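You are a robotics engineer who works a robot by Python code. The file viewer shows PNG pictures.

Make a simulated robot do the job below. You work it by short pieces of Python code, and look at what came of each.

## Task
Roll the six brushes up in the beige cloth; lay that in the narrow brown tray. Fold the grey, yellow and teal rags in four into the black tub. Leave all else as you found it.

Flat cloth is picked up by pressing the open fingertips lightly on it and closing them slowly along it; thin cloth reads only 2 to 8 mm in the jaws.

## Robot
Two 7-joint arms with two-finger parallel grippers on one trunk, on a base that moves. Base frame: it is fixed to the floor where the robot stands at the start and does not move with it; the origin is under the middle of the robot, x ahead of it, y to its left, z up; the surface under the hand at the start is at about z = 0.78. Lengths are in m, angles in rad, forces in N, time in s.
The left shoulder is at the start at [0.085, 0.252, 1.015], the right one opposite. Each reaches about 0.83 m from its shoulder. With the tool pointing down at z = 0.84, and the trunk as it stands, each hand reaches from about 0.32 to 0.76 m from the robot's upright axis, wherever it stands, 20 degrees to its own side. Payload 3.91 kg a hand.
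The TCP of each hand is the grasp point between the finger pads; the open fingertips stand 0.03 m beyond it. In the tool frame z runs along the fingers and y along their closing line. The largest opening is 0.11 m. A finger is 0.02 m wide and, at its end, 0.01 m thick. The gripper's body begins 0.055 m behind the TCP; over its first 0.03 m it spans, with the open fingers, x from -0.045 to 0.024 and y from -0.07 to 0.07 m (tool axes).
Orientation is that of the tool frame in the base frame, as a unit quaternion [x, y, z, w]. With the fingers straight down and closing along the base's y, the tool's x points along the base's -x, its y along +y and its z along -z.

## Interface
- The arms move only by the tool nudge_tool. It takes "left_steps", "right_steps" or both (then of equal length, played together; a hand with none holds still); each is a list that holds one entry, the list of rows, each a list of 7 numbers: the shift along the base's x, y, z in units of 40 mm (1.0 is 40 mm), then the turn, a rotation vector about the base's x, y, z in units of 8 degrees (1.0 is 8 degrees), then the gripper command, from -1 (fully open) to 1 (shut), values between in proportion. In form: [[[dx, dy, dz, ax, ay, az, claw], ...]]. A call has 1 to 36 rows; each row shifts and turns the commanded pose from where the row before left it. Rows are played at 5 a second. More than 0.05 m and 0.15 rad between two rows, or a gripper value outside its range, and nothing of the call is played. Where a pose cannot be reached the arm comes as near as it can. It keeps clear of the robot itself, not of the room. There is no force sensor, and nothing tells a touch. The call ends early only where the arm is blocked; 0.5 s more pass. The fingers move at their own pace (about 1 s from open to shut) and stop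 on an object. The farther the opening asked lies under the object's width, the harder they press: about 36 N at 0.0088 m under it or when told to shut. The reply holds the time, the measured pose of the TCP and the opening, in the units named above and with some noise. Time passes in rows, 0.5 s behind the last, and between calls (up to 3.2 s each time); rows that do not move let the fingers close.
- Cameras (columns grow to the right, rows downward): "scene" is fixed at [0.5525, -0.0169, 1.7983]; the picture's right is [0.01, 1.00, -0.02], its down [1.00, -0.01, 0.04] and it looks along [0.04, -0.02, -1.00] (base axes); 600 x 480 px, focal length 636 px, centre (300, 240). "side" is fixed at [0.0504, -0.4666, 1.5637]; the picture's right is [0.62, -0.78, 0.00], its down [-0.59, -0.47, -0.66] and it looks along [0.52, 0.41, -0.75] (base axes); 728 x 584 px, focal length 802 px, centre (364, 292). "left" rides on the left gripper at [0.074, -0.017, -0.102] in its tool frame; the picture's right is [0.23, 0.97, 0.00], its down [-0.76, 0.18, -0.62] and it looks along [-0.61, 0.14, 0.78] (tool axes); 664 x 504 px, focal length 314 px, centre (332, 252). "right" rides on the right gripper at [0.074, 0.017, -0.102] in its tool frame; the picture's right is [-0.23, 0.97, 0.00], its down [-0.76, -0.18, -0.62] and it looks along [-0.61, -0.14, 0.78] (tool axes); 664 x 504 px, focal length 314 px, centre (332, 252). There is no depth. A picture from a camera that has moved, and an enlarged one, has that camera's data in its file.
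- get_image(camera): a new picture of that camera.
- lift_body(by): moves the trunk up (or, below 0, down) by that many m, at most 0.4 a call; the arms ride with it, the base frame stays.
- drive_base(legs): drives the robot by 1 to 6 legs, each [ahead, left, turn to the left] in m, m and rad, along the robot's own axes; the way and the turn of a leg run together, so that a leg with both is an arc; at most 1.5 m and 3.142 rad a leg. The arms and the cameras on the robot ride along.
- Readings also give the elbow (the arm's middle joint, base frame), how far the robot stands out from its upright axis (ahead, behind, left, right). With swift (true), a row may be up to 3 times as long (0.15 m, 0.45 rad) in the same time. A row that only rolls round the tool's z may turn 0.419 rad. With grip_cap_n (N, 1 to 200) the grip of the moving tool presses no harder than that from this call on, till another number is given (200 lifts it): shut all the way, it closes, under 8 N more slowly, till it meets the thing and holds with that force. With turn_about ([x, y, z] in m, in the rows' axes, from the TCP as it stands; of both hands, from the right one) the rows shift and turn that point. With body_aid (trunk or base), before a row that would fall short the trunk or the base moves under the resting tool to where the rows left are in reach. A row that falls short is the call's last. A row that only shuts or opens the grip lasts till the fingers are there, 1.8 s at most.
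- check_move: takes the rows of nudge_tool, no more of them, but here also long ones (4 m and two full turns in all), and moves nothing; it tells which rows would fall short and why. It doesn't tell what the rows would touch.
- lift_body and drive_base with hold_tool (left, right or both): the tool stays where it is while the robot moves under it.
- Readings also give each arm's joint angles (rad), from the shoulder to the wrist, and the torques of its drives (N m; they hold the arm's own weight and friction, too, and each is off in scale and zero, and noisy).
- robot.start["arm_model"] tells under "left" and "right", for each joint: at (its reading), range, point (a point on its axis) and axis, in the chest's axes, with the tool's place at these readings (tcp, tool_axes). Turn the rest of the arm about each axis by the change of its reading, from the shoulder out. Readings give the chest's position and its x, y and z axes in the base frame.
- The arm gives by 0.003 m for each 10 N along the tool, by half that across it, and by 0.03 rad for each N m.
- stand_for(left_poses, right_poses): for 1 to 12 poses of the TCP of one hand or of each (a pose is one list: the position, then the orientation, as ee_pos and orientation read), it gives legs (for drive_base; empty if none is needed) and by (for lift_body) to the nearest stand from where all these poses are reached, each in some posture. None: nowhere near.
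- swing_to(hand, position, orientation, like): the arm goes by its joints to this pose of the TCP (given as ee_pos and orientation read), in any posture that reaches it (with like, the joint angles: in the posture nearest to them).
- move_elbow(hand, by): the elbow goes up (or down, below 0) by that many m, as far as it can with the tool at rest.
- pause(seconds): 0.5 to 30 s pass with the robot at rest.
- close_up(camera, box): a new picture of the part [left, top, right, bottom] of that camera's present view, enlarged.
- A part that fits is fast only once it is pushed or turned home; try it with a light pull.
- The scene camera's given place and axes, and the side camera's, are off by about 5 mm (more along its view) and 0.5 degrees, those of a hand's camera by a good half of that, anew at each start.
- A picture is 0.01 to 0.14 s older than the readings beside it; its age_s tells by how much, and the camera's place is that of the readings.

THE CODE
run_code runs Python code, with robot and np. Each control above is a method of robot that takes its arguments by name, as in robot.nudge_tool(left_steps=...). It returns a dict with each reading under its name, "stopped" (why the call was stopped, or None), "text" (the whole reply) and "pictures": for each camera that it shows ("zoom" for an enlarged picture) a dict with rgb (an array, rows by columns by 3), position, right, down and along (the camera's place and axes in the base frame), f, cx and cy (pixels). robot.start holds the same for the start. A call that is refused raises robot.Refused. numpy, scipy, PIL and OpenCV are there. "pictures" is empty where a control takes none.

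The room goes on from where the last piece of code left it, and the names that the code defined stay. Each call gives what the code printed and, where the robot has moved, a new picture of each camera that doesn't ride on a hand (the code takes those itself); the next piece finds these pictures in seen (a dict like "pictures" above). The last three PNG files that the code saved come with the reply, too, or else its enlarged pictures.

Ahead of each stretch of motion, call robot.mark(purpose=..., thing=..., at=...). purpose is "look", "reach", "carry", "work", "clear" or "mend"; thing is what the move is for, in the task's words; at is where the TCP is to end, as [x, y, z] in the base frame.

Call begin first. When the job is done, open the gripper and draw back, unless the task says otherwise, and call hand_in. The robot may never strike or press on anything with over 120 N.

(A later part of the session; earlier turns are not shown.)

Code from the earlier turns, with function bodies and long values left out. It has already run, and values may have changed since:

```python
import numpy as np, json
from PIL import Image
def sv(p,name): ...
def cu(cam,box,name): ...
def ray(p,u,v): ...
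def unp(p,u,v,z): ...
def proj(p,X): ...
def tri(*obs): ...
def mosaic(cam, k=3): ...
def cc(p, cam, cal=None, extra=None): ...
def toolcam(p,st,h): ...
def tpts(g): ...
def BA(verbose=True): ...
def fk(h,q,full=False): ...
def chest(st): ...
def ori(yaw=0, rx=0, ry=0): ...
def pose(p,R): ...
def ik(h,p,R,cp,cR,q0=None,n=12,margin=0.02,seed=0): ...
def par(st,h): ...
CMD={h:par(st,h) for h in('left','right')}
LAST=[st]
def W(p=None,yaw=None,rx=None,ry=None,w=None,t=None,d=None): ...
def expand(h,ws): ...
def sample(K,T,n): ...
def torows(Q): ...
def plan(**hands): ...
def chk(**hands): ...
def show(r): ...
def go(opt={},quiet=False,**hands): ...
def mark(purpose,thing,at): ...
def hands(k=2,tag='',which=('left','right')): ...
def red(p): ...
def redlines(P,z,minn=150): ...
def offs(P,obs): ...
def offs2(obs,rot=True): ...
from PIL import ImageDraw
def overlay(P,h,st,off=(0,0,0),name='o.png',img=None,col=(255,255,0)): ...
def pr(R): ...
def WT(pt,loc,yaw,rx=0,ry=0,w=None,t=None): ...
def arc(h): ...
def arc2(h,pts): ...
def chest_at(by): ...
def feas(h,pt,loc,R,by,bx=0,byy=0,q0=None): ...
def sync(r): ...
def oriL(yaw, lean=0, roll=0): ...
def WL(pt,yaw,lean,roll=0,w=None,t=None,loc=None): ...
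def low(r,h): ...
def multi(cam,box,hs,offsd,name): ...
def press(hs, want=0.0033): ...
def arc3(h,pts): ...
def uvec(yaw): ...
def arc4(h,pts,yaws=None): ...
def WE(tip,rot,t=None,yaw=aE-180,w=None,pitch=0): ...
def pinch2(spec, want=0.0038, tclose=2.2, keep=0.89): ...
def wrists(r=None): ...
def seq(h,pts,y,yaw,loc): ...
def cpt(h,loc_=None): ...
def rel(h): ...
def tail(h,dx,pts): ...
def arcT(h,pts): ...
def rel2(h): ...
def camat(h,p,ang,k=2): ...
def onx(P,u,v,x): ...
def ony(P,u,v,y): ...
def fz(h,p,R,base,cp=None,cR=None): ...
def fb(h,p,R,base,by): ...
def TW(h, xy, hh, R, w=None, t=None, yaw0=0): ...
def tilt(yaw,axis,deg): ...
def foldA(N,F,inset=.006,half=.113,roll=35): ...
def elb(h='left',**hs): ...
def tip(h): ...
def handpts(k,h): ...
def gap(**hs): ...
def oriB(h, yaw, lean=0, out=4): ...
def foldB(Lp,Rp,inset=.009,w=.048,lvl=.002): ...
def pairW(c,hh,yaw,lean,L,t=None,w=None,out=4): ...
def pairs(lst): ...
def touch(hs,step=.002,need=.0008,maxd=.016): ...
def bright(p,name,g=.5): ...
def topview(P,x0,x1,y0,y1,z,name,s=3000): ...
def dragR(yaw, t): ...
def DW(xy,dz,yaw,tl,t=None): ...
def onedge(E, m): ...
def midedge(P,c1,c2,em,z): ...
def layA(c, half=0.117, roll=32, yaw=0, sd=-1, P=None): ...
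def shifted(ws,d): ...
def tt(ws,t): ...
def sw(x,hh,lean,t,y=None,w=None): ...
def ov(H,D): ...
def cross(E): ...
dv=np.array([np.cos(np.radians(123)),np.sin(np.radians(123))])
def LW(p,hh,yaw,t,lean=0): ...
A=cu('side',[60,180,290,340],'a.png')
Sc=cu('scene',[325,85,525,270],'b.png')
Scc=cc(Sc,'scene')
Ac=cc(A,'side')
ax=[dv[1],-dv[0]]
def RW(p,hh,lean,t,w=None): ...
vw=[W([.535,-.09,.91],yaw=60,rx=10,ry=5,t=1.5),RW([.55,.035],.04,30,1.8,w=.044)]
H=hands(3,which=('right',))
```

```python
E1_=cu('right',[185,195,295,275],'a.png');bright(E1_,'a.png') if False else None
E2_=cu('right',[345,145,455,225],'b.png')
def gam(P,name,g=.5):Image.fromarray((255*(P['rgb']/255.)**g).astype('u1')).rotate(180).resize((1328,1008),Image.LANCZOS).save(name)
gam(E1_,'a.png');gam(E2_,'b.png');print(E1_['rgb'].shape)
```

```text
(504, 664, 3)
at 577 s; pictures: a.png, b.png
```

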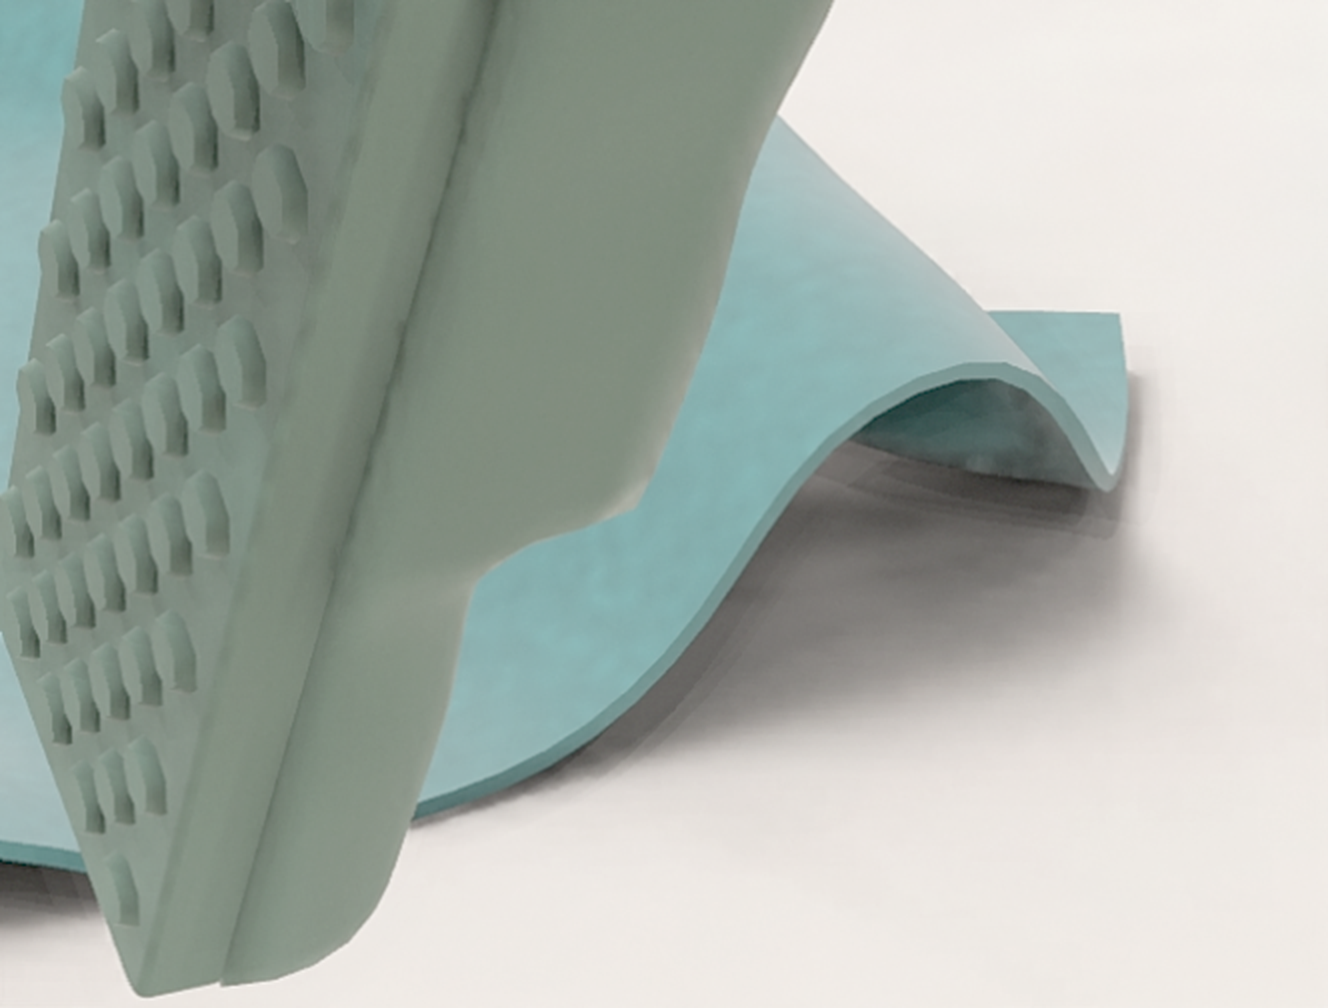

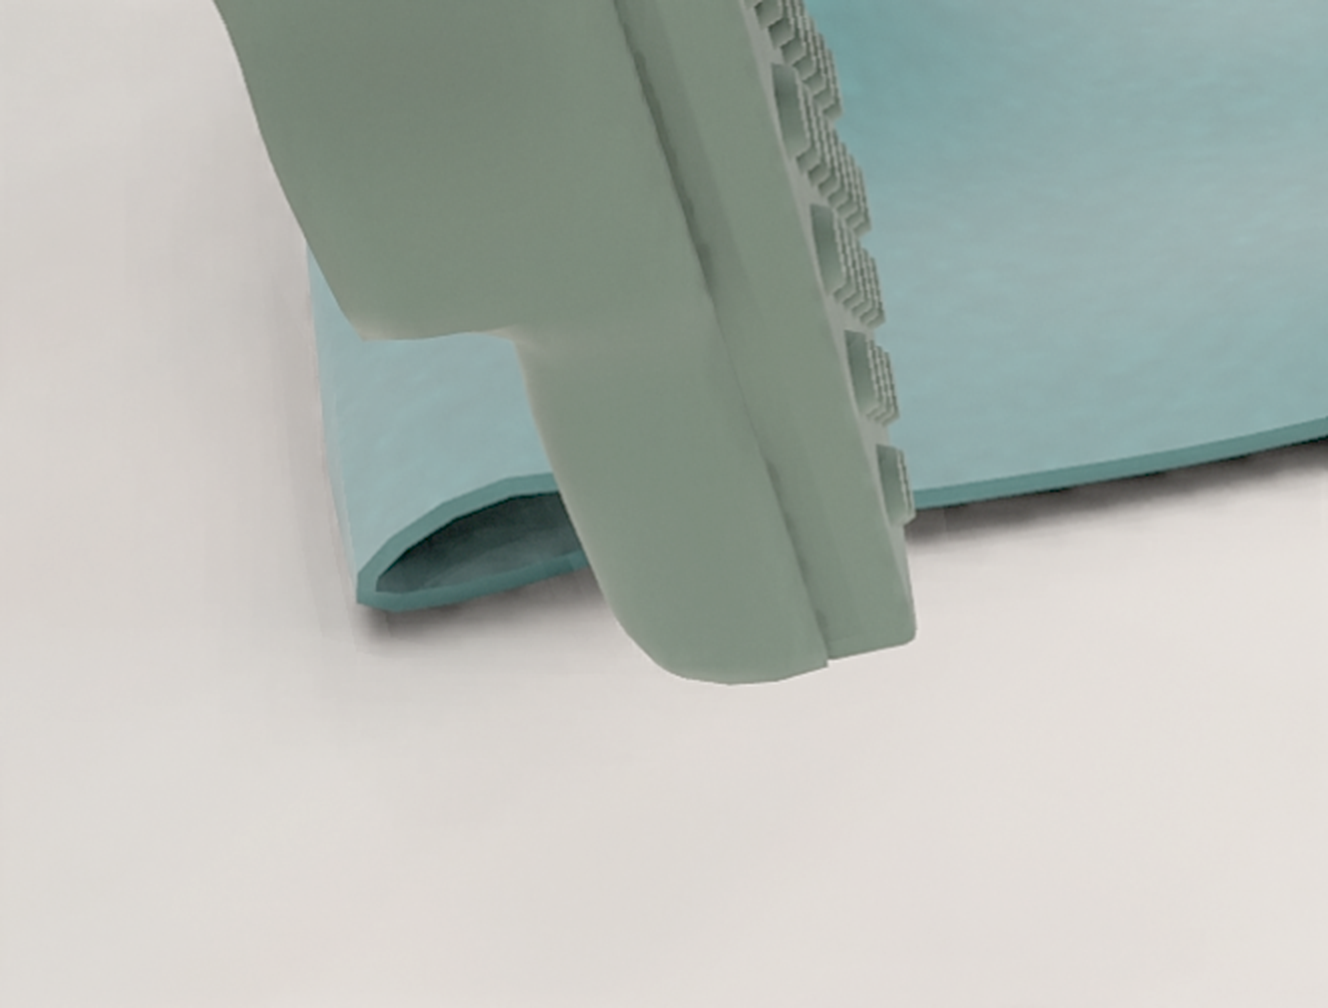

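```python
from scipy import ndimage as ndi
img=Sc['rgb'].astype(int);m=ndi.binary_opening((img[...,1]-img[...,0]>25),iterations=1)
import cv2
ct=max(cv2.findContours(m.astype('u1'),cv2.RETR_EXTERNAL,cv2.CHAIN_APPROX_NONE)[0],key=len)[:,0,:]+.5
ed=np.array([p for p in ct if p[1]>200 and (p[0]-84)*224-(p[1]-208)*164<3500 and p[0]<262]);print(len(ed))
def unr(u,v):return (1328-u)/2,(1008-v)/2
pts=[(E1_,*unr(*uv)) for uv in((1108,486),(1075,420),(1035,377),(985,368),(900,392),(830,447),(770,520),(700,625),(630,700),(560,750),(420,810),(80,858))]+[(H['right'],*uv) for uv in((890,618),(915,611),(940,596),(1000,583),(1060,570),(1135,557))]+[(E2_,*unr(*uv)) for uv in((540,483),(440,515),(360,590))]
Q3=unp(E1_,*unr(1118,314),.7785);print('Q',Q3)
off=np.array([.6108,.1909,.7813])-Q3;off[2]=.0028;print(off)
C3=[Q3]
for P,u_,v_ in pts:
    o,d=ray(P,u_,v_);best=None
    for z in np.arange(.776,.812,.0003):
        X=o+d*(z-o[2])/d[2];q=np.array(proj(Scc,X+off));dd=np.linalg.norm(ed-q,axis=1).min()
        if best is None or dd<best[0]:best=(dd,X)
    C3.append(best[1])
C3=np.array(C3);s=np.r_[0,np.cumsum(np.linalg.norm(np.diff(C3,axis=0),axis=1))]
print(np.c_[C3,s].round(4))
```

```text
250
Q [0.6089 0.1862 0.7785]
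[0.0019 0.0047 0.0028]
[[0.6089 0.1862 0.7785 0.    ]
 [0.6082 0.1583 0.7781 0.0279]
 [0.6061 0.1555 0.7841 0.0349]
 [0.6036 0.1494 0.7898 0.0435]
 [0.6008 0.1418 0.7937 0.0525]
 [0.5961 0.1365 0.7943 0.0596]
 [0.5922 0.134  0.7916 0.065 ]
 [0.589  0.131  0.788  0.0707]
 [0.5851 0.1276 0.7823 0.0784]
 [0.5812 0.1248 0.7784 0.0846]
 [0.5774 0.1212 0.7766 0.0901]
 [0.5701 0.114  0.776  0.1004]
 [0.5526 0.1007 0.779  0.1226]
 [0.5475 0.0978 0.7805 0.1286]
 [0.5423 0.0944 0.7802 0.1348]
 [0.5369 0.0913 0.7775 0.1416]
 [0.5253 0.0824 0.7784 0.1563]
 [0.5132 0.0753 0.7781 0.1703]
 [0.4984 0.0666 0.7787 0.1874]
 [0.4813 0.0559 0.7847 0.2085]
 [0.4759 0.0537 0.7835 0.2145]
 [0.4708 0.0516 0.7793 0.2214]]
at 577 s; pictures: none, as the robot has not moved
```

```python
E2=np.array([np.interp(.133,s,C3[:,i]) for i in(0,1)]);yR=124
d2_=np.array([np.cos(np.radians(yR)),np.sin(np.radians(yR))]);pR=E2+d2_*.010;print(E2,pR)
RR=ori(yR,0,0)
dn=[TW('right',pR-d2_*.01,.03,ori(yR,3,2),t=1.3,yaw0=120),TW('right',pR,.009,RR,t=.6,yaw0=120),TW('right',pR,-.0025,RR,t=.7,yaw0=120)]
rr=chk(right=dn);g=gap(right=dn);assert 'every row' in rr['text']
mark('mend','teal rag',dn[-1]['p'])
r=go(right=dn)
H=hands(2,which=('right',))
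```

```text
[0.5439 0.0954] [0.5383 0.1037]
13 rows: every row is in reach
hand gap min 0.121 at 10 of 14
left [0.3988 0.2911 0.8323] ang [-57.4  -0.1  -0.2] w 0.0097 err mm [-1.4  0.5 -0.7] deg [-0.1 -0.2 -0.4] tq [16.0, -2.86, 9.34, -0.52, -0.12, 0.06, 0.03]
right [0.5378 0.1026 0.8076] ang [123.2   0.3  -0. ] w 0.0437 err mm [-0.5 -1.1  2.6] deg [ 0.3 -0.  -0.8] tq [20.02, -2.58, 6.59, 1.47, -0.02, 0.21, -0.27]
t 579.5 stopped None chest [0.0121, 0.0804, 1.0861]
at 579 s; pictures: scene, side, right.png
```

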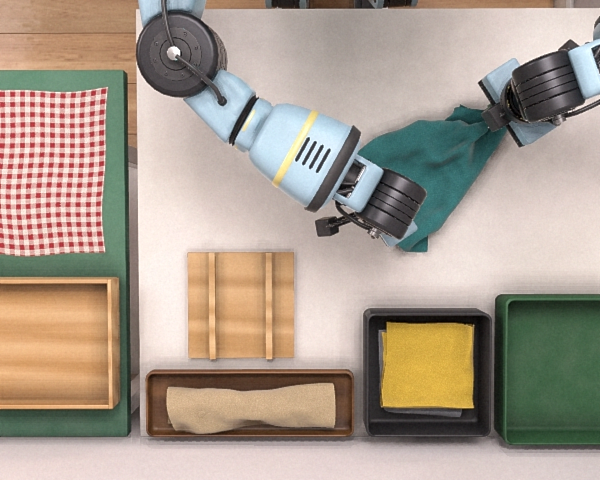

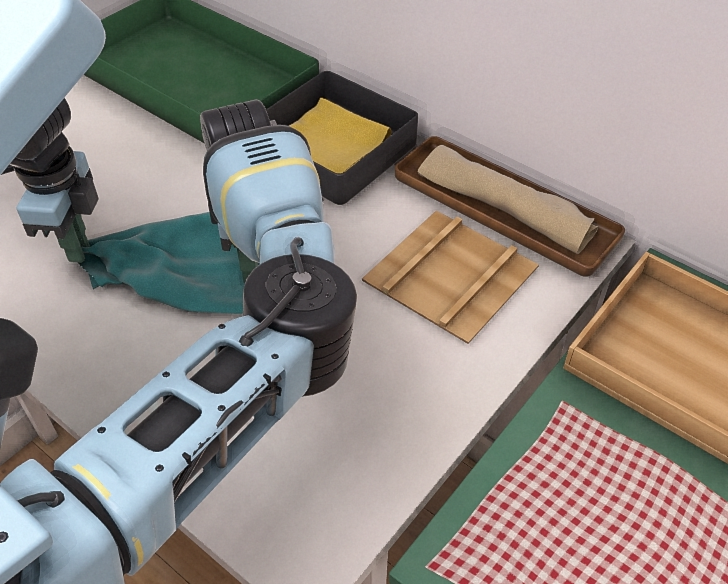

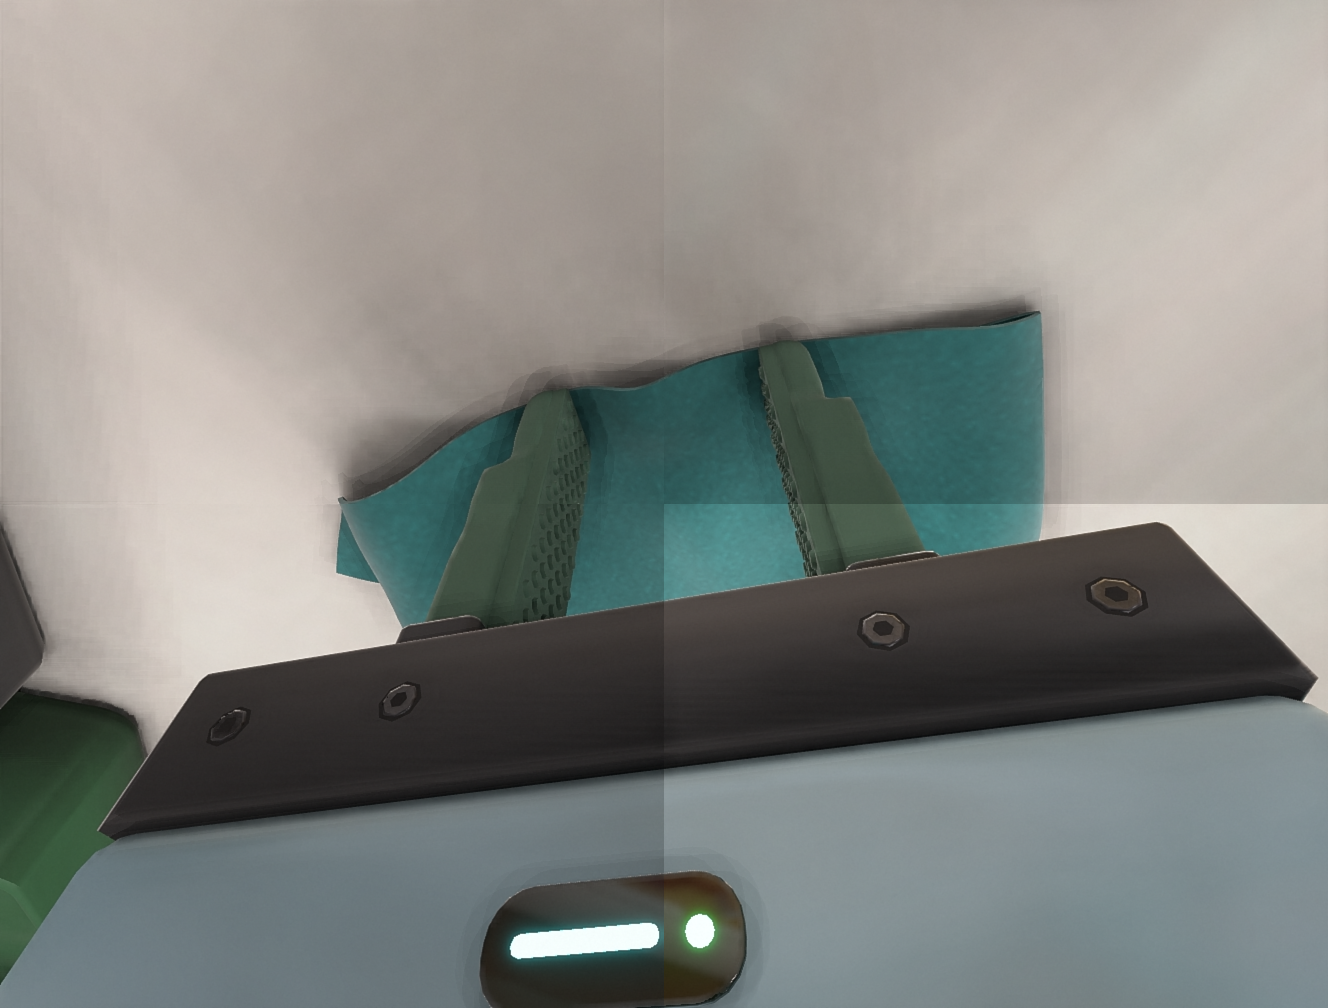

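```python
r=pinch2({'right':(0,0)},want=.0036)
def layA2(c,L,half=.113,roll=32,yaw=-22,sd=-1):
    P={h:tip(h)[:2] for h in CMD};e=np.array([np.cos(np.radians(yaw)),np.sin(np.radians(yaw))]);u=np.array([-e[1],e[0]])*sd;out={};roll=-sd*roll
    c0=(P['left']+P['right'])/2;d0=P['right']-P['left'];y0=np.degrees(np.arctan2(d0[1],d0[0]))
    for h,sg,fl,h0 in(('left',-1,0,.03),('right',1,180,.025)):
        q=np.array(c)+e*sg*L/2;ym=y0*.8+yaw*.2;pm=c0*.8+np.array(c)*.2+sg*L/2*np.array([np.cos(np.radians(ym)),np.sin(np.radians(ym))])
        k=dict(yaw0=yaw+fl)
        out[h]=dict(lift=[TW(h,P[h],h0,ori(y0+fl,0,0),t=.6,**k),TW(h,pm,half+.01,ori(ym+fl,0,0),t=1.3,**k),TW(h,q,half+.03,ori(yaw+fl,0,0),t=1.4,**k)],
          lay=[TW(h,q+u*dy,hh,tilt(yaw+fl,e,roll*f),t=t,**k) for dy,hh,f,t in[(.003,half+.014,.03,.4),(.022,half,.15,.5),(.052,half-.03,.4,.5),(.082,half-.06,.65,.5),(.108,.032,.88,.5),(half+.008,.018,1,.5)]],
          rel=[TW(h,q+u*(half+.012),.019,tilt(yaw+fl,e,roll),w=.028,t=.7,**k),TW(h,q+u*(half+.038),.045,tilt(yaw+fl,e,roll*.8),w=.036,t=.7,**k)])
    return out
LA=layA2((.47,.175),.243)
mv={h:LA[h]['lift']+LA[h]['lay']+LA[h]['rel'] for h in LA}
rr=chk(**mv);g=gap(**mv);o=elb(**mv)
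H=hands(1)
```

```text
13 rows: every row is in reach
left [0.3986 0.2911 0.8323] ang [-57.4  -0.1  -0.2] w 0.0097 err mm [-1.6  0.5 -0.7] deg [-0.1 -0.2 -0.4] tq [16.29, -2.9, 9.6, -0.62, -0.11, 0.04, 0.0]
right [0.5375 0.1025 0.8074] ang [123.    0.3   0.1] w 0.0022 err mm [-0.8 -1.2  3.4] deg [ 0.3  0.1 -1. ] tq [18.67, -1.11, 5.11, 1.84, -0.22, 0.05, -0.18]
t 583.5 stopped None chest [0.012, 0.0804, 1.086]
38 rows: every row is in reach
hand gap min 0.121 at 3 of 39
left elbow y max 0.564 end [0.347 0.263 1.152] z min 1.1 wrist y max 0.291
at 584 s; pictures: scene, side, left.png, right.png
```

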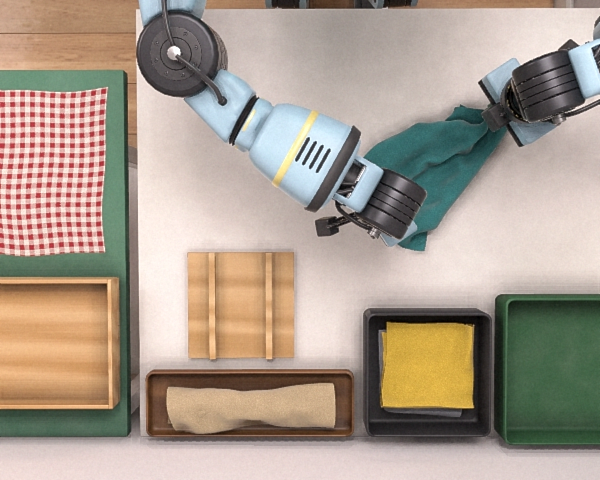

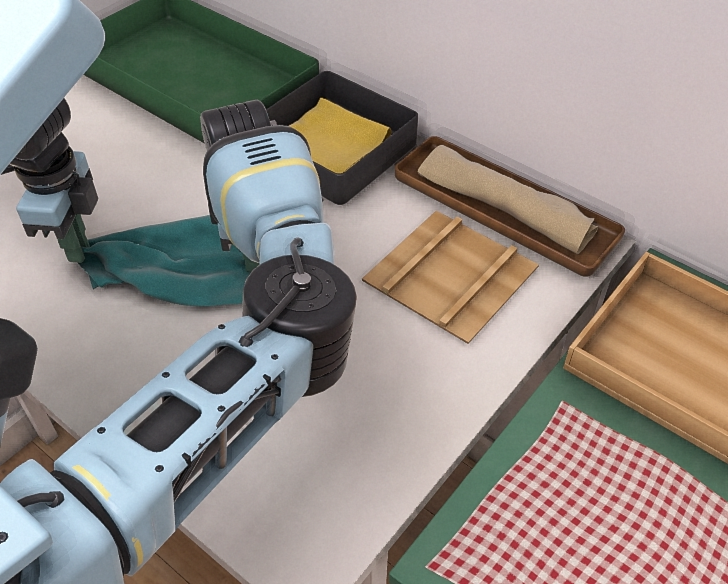

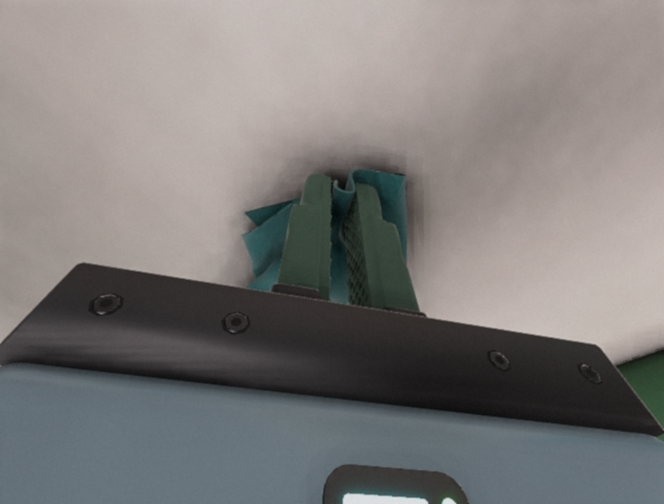

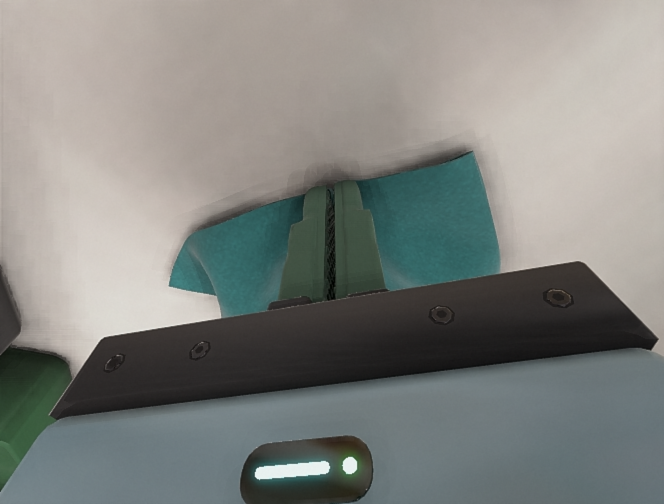

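```python
mv={h:LA[h]['lift'] for h in LA}
mark('mend','teal rag',LA['left']['lay'][-1]['p'])
r=go(**mv)
H=hands(2);A=cu('side',[20,150,320,340],'a.png')
```

```text
left [0.3556 0.2212 0.9566] ang [-22.1  -0.   -0.2] w 0.0097 err mm [-1.7  0.7 -1.4] deg [-0.  -0.2 -0.1] tq [16.33, -2.66, 8.99, -2.31, -0.07, 0.14, -0.01]
right [0.5819 0.128  0.95  ] ang [156.9   0.1  -0.1] w 0.0022 err mm [-0.8 -1.5 -0.5] deg [ 0.1 -0.1 -1.1] tq [23.19, 0.29, 5.29, 1.96, -0.16, 0.09, -0.23]
t 587.5 stopped None chest [0.0121, 0.0804, 1.0867]
at 588 s; pictures: scene, side, left.png, right.png, a.png
```

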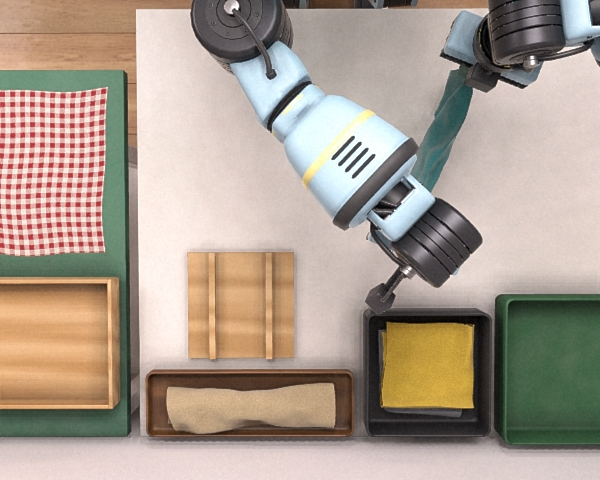

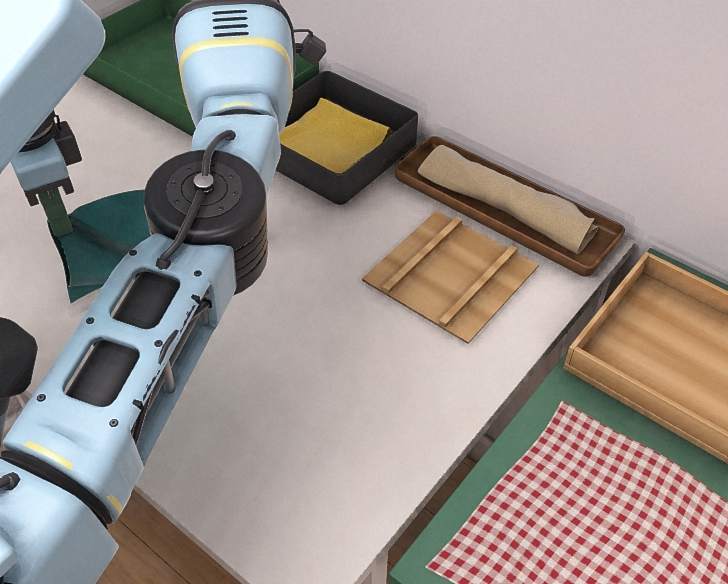

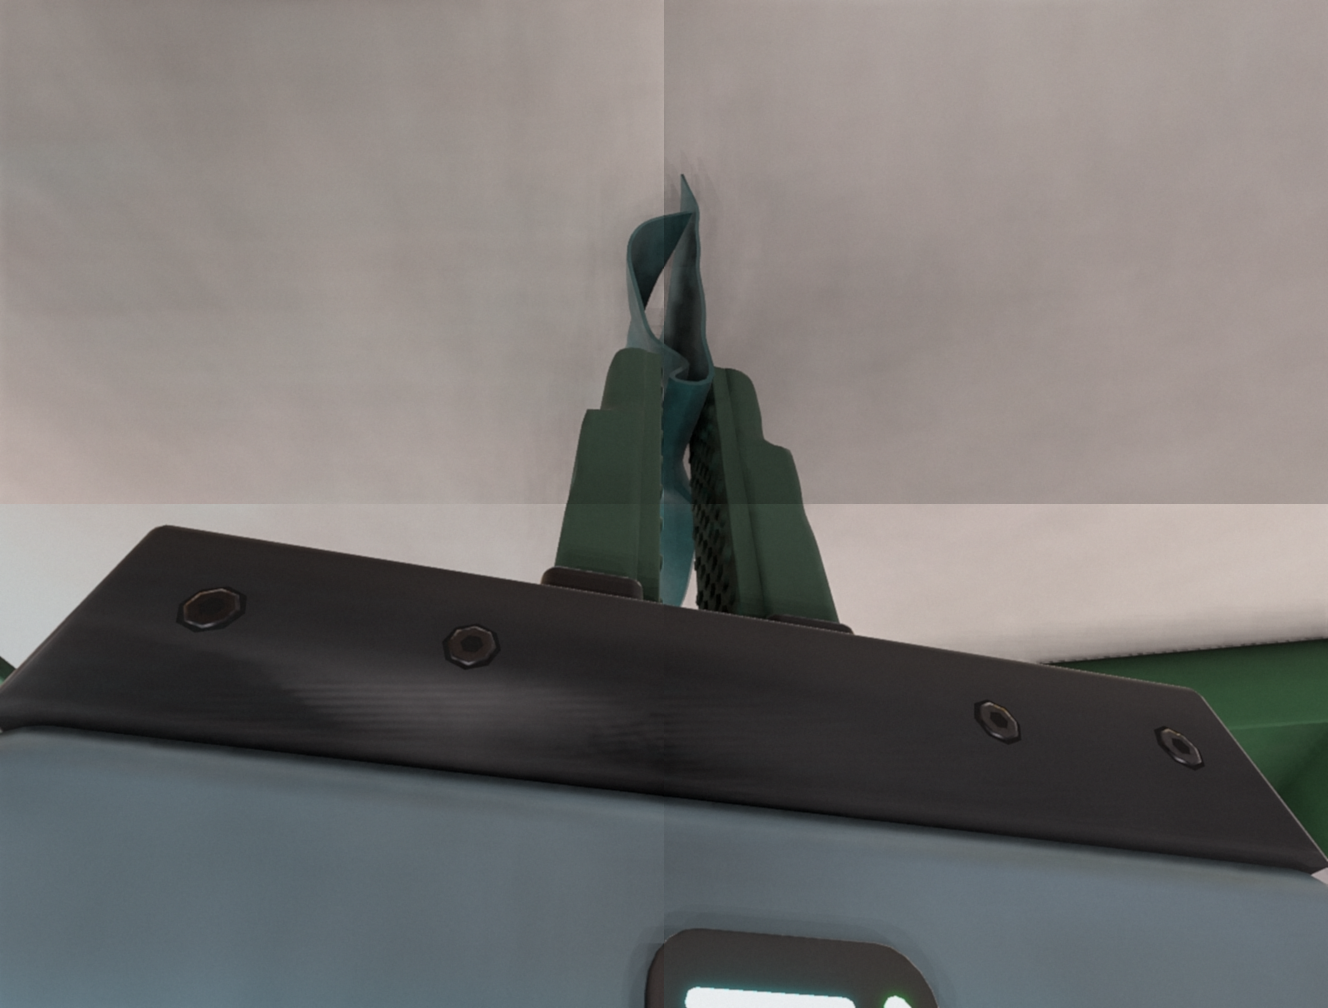

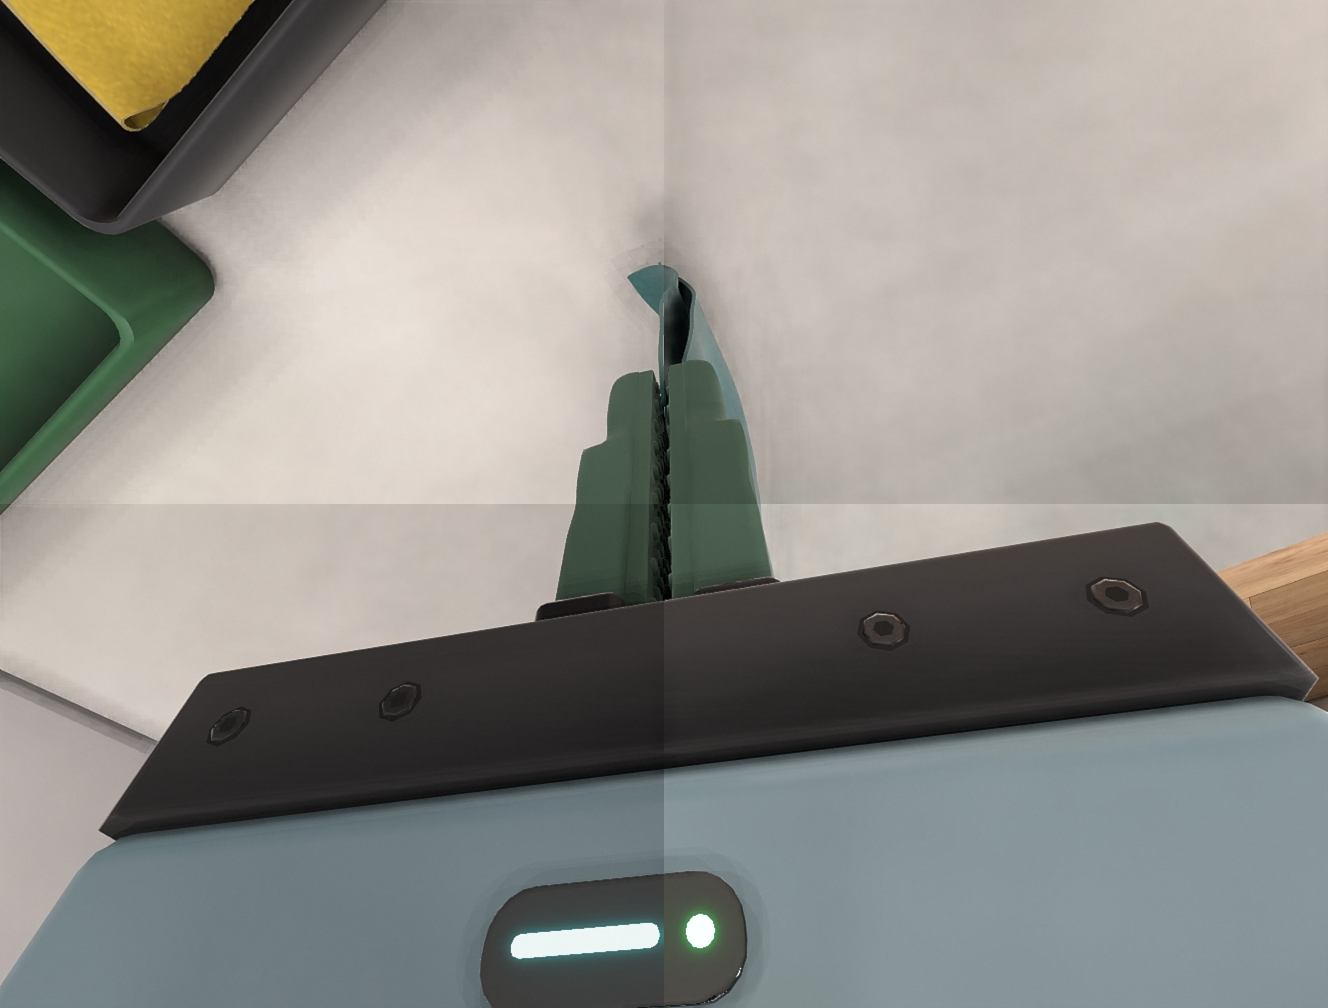

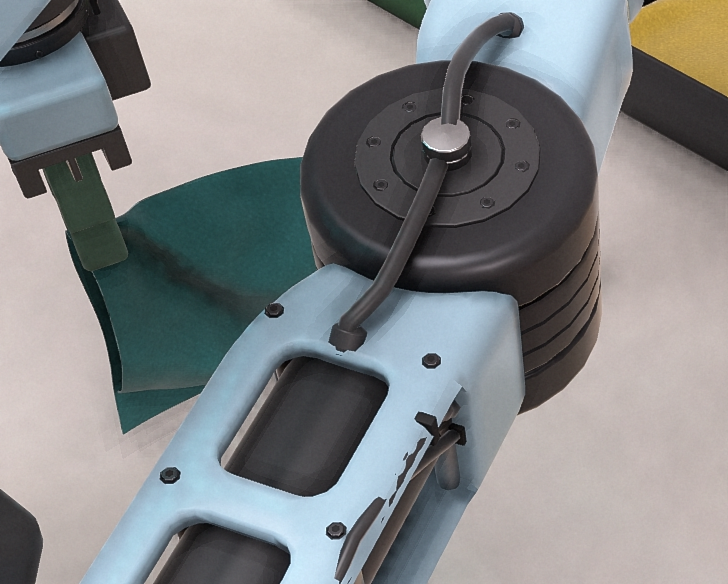

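```python
e_=np.array([np.cos(np.radians(-22)),np.sin(np.radians(-22)),0])
mv={'left':[W(d=-e_*.004+[0,0,.002],t=.6)],'right':[W(d=e_*.004+[0,0,.002],t=.6)]}
r=go(**mv)
B=cu('left',[270,60,410,220],'b.png');C=cu('right',[270,90,410,230],'c.png');A=cu('side',[20,150,220,320],'a.png')
```

```text
left [0.3521 0.2228 0.9587] ang [-22.1  -0.   -0.2] w 0.0097 err mm [-1.5  0.8 -1.3] deg [-0.  -0.2 -0.1] tq [15.89, -3.34, 9.39, -2.19, -0.09, 0.1, 0.01]
right [0.582  0.1277 0.9498] ang [156.9   0.1  -0.1] w 0.0022 err mm [-4.4 -0.3 -2.7] deg [ 0.1 -0.1 -1.1] tq [23.19, -0.41, 5.27, 1.32, -0.14, 0.0, -0.33]
t 588.9 stopped None chest [0.0122, 0.0803, 1.0867]
at 589 s; pictures: scene, side, b.png, c.png, a.png
```

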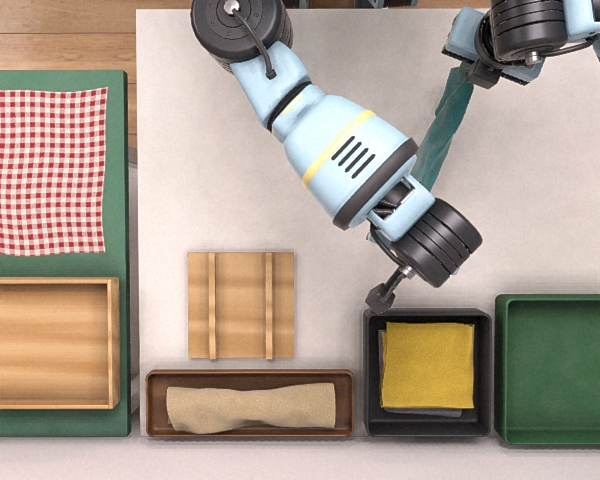

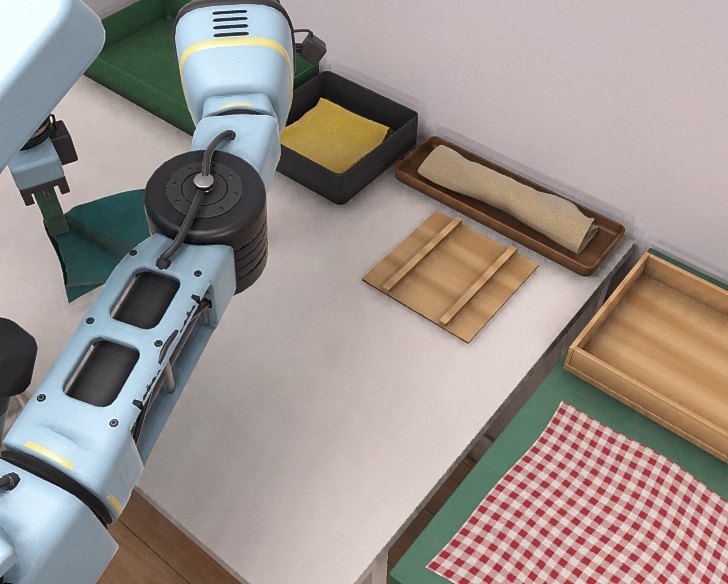

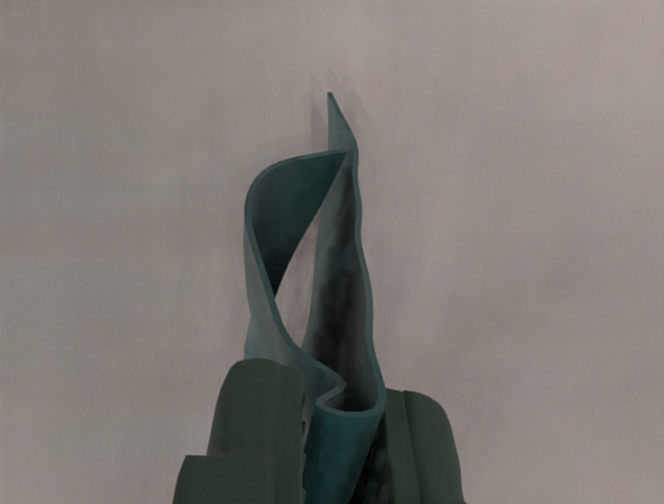

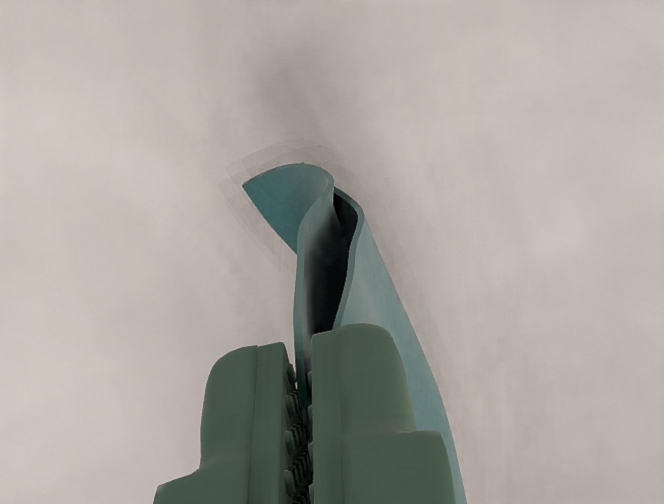

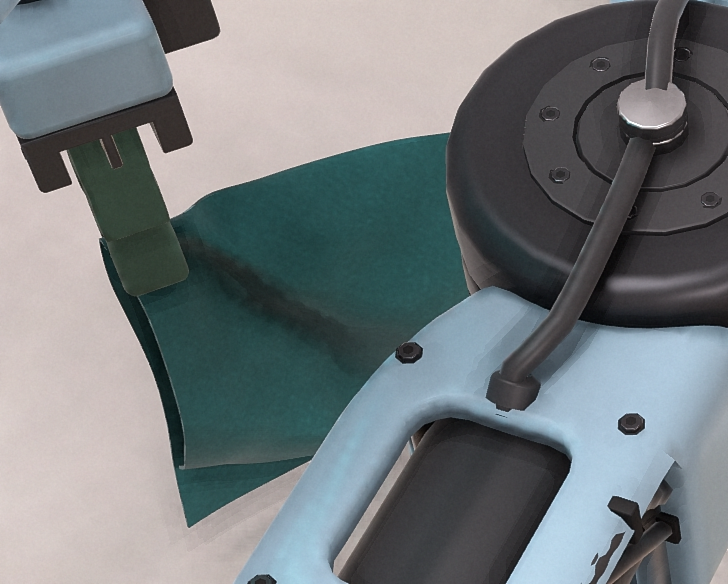

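```python
print(r['text'])
Ac=cc(A,'side');im=Image.fromarray(A['rgb']).copy();dr=ImageDraw.Draw(im)
a=np.array(r['left_ee_pos'])+[0,0,-.03+.016-.004];b=np.array(r['right_ee_pos'])+[0,0,-.03+.018+.003]
dr.line([tuple(proj(Ac,a)),tuple(proj(Ac,b))],fill=(255,255,0));im.save('a.png')
Sc=cu('scene',[390,40,510,220],'b.png')
```

```text
clock: 588.9
left_ee_pos: [0.3521, 0.2228, 0.9587]
left_orientation: [0.192, 0.981, 0.0, 0.002]
left_grip_width: 0.0097
left_joint angles: [2.513, 0.696, -1.763, 2.189, 1.852, -1.454, 1.061]
left_joint torques: [15.89, -3.34, 9.39, -2.19, -0.09, 0.1, 0.01]
left_elbow: [0.2852, 0.523, 1.1769]
right_ee_pos: [0.582, 0.1277, 0.9498]
right_orientation: [0.98, -0.2, 0.001, -0.001]
right_grip_width: 0.0022
right_joint angles: [2.192, -0.227, -1.433, 0.564, 1.506, -1.693, -1.948]
right_joint torques: [23.19, -0.41, 5.27, 1.32, -0.14, 0.0, -0.33]
right_elbow: [0.3459, -0.068, 1.103]
left joints allow a turn about the tool's z of: [4.014, -2.094]
right joints allow a turn about the tool's z of: [0.0, -1.047]
trunk travel left (down, up): [-0.34, 0.175]
robot x, y, heading: [-0.0445, 0.0795, -0.001]
stands out: [0.71, 0.31, 0.51, 0.32]
chest position: [0.0122, 0.0803, 1.0867]
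chest axes: [[0.8537, -0.001, -0.5208], [0.0011, 1.0, 0.0], [0.5208, -0.0006, 0.8537]]
at 589 s; pictures: a.png, b.png
```

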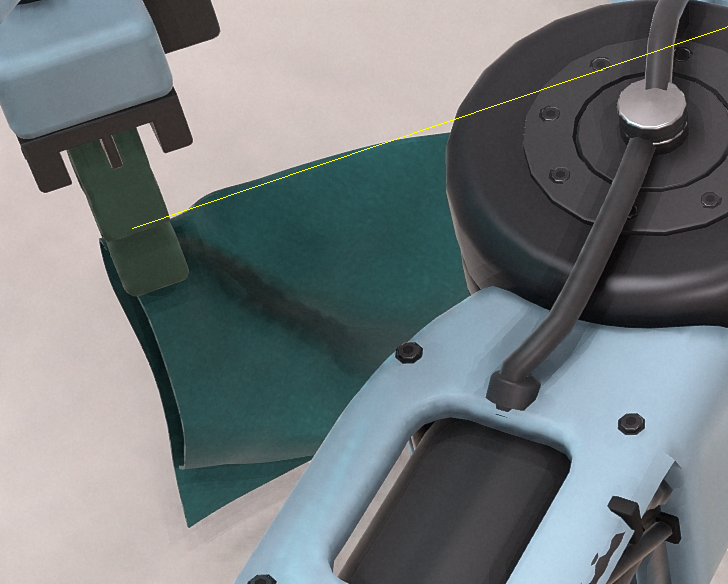

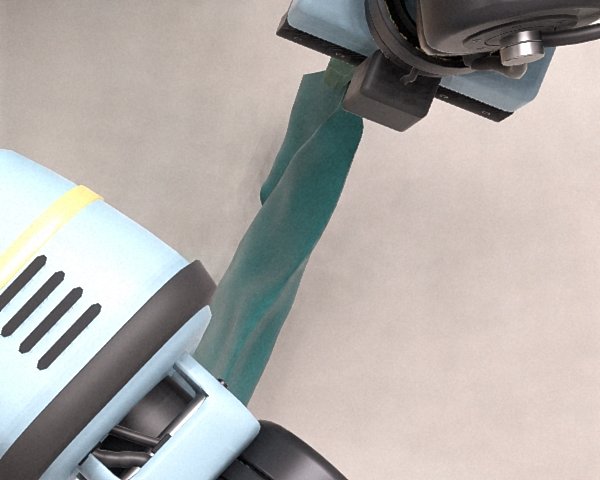

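```python
sync(r)
LA=layA2((.4655,.1755),.252)
mv={h:LA[h]['lay'] for h in LA}
rr=chk(**mv);assert 'every row' in rr['text']
r=go(**mv)
H=hands(2);Sc=cu('scene',[280,30,480,270],'c.png')
```

```text
15 rows: every row is in reach
left [0.2982 0.0964 0.829 ] ang [-25.7  29.4 -12.9] w 0.0097 err mm [0.8 0.6 0.6] deg [ 0.   0.4 -0.2] tq [15.03, 0.68, 8.41, -1.32, -0.08, -0.37, -0.04]
right [0.5318 0.0018 0.8218] ang [154.6  29.1 -12.9] w 0.0022 err mm [0.8 0.4 0.9] deg [-0.4  0.3 -0. ] tq [20.17, -0.71, 9.83, 3.17, -0.07, 0.6, -0.23]
t 592.4 stopped None chest [0.0126, 0.0806, 1.0851]
at 592 s; pictures: scene, side, left.png, right.png, c.png
```

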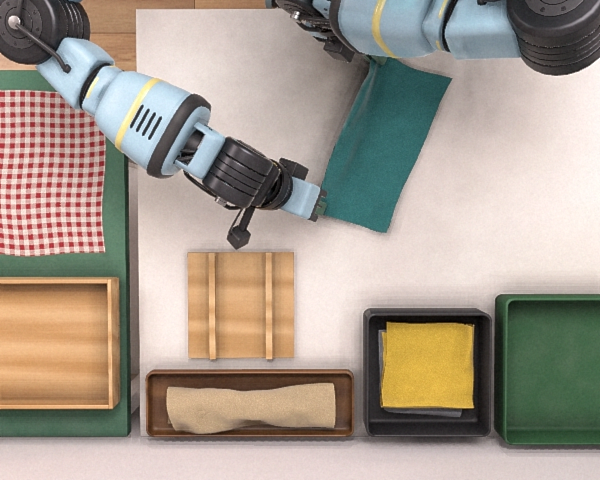

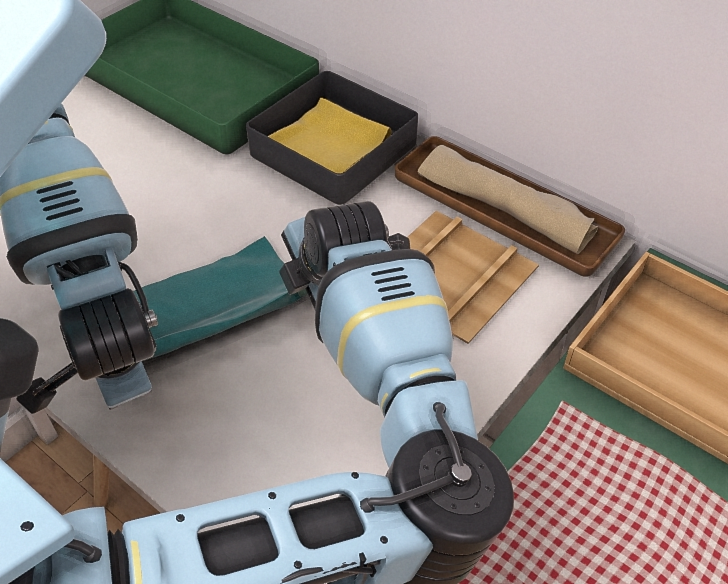

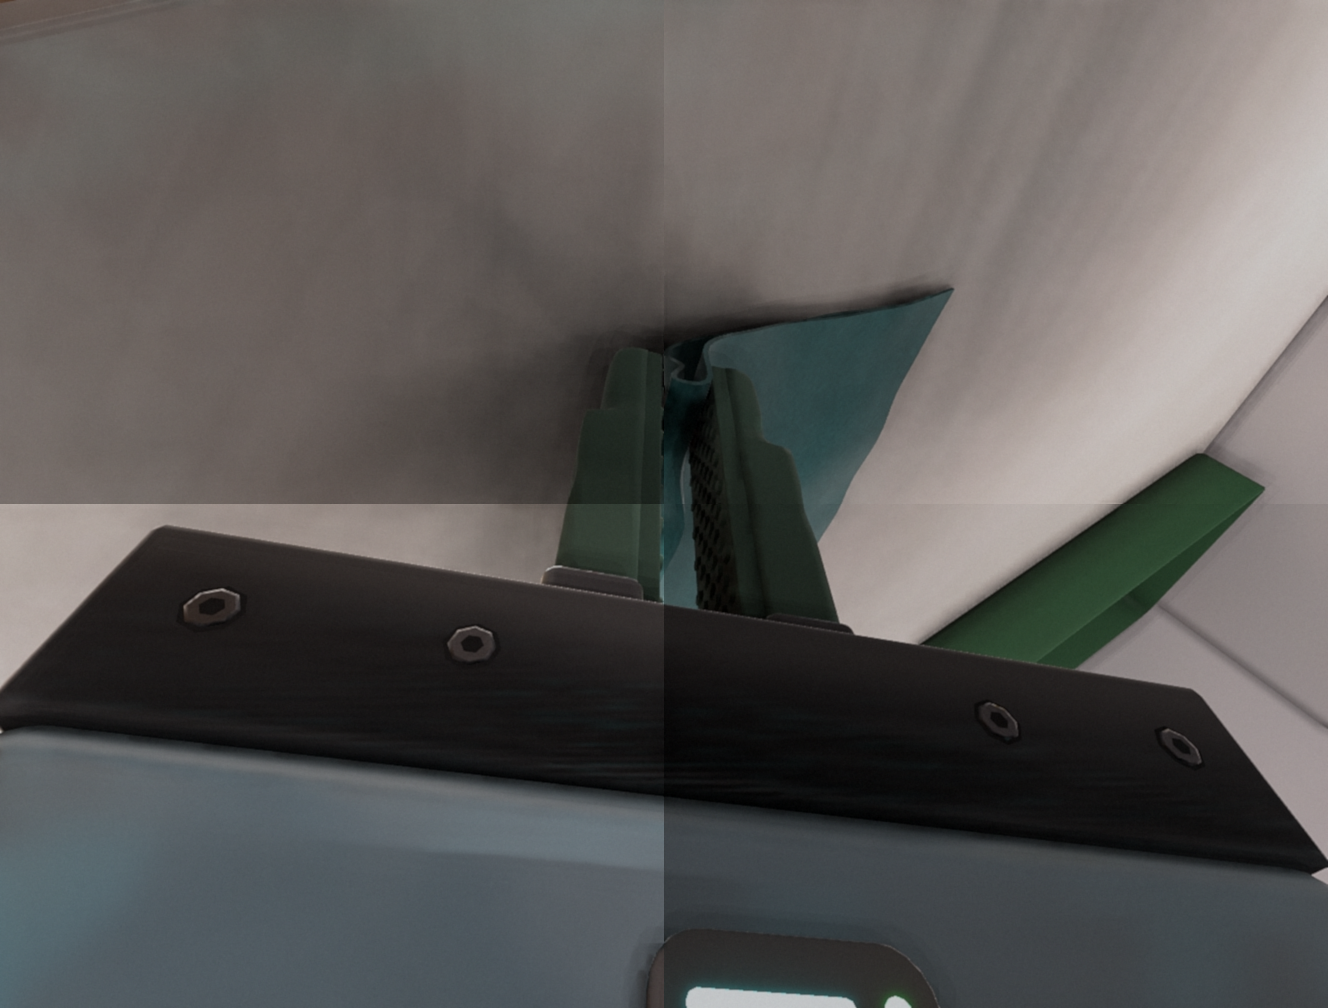

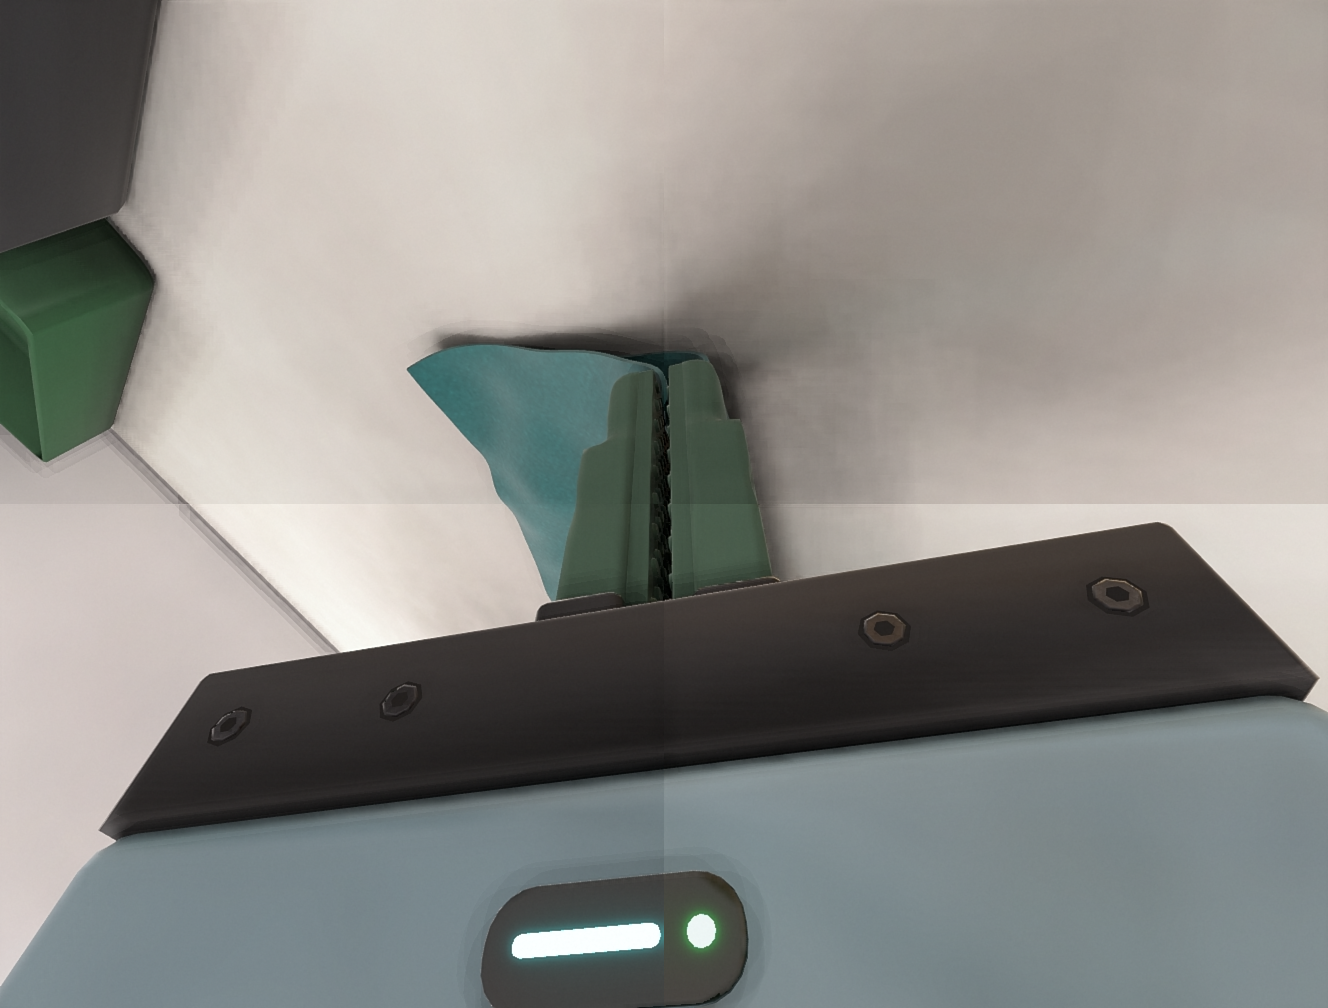

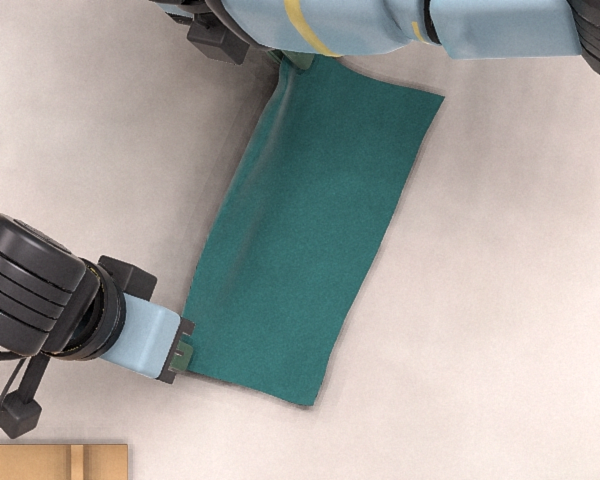

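```python
B=cu('left',[320,120,500,260],'b.png');C=cu('right',[190,140,380,290],'c.png');A=cu('side',[140,215,330,365],'a.png')
gam(B,'b.png',.6);gam(C,'c.png',.7)
```

```text
at 592 s; pictures: a.png, b.png, c.png
```

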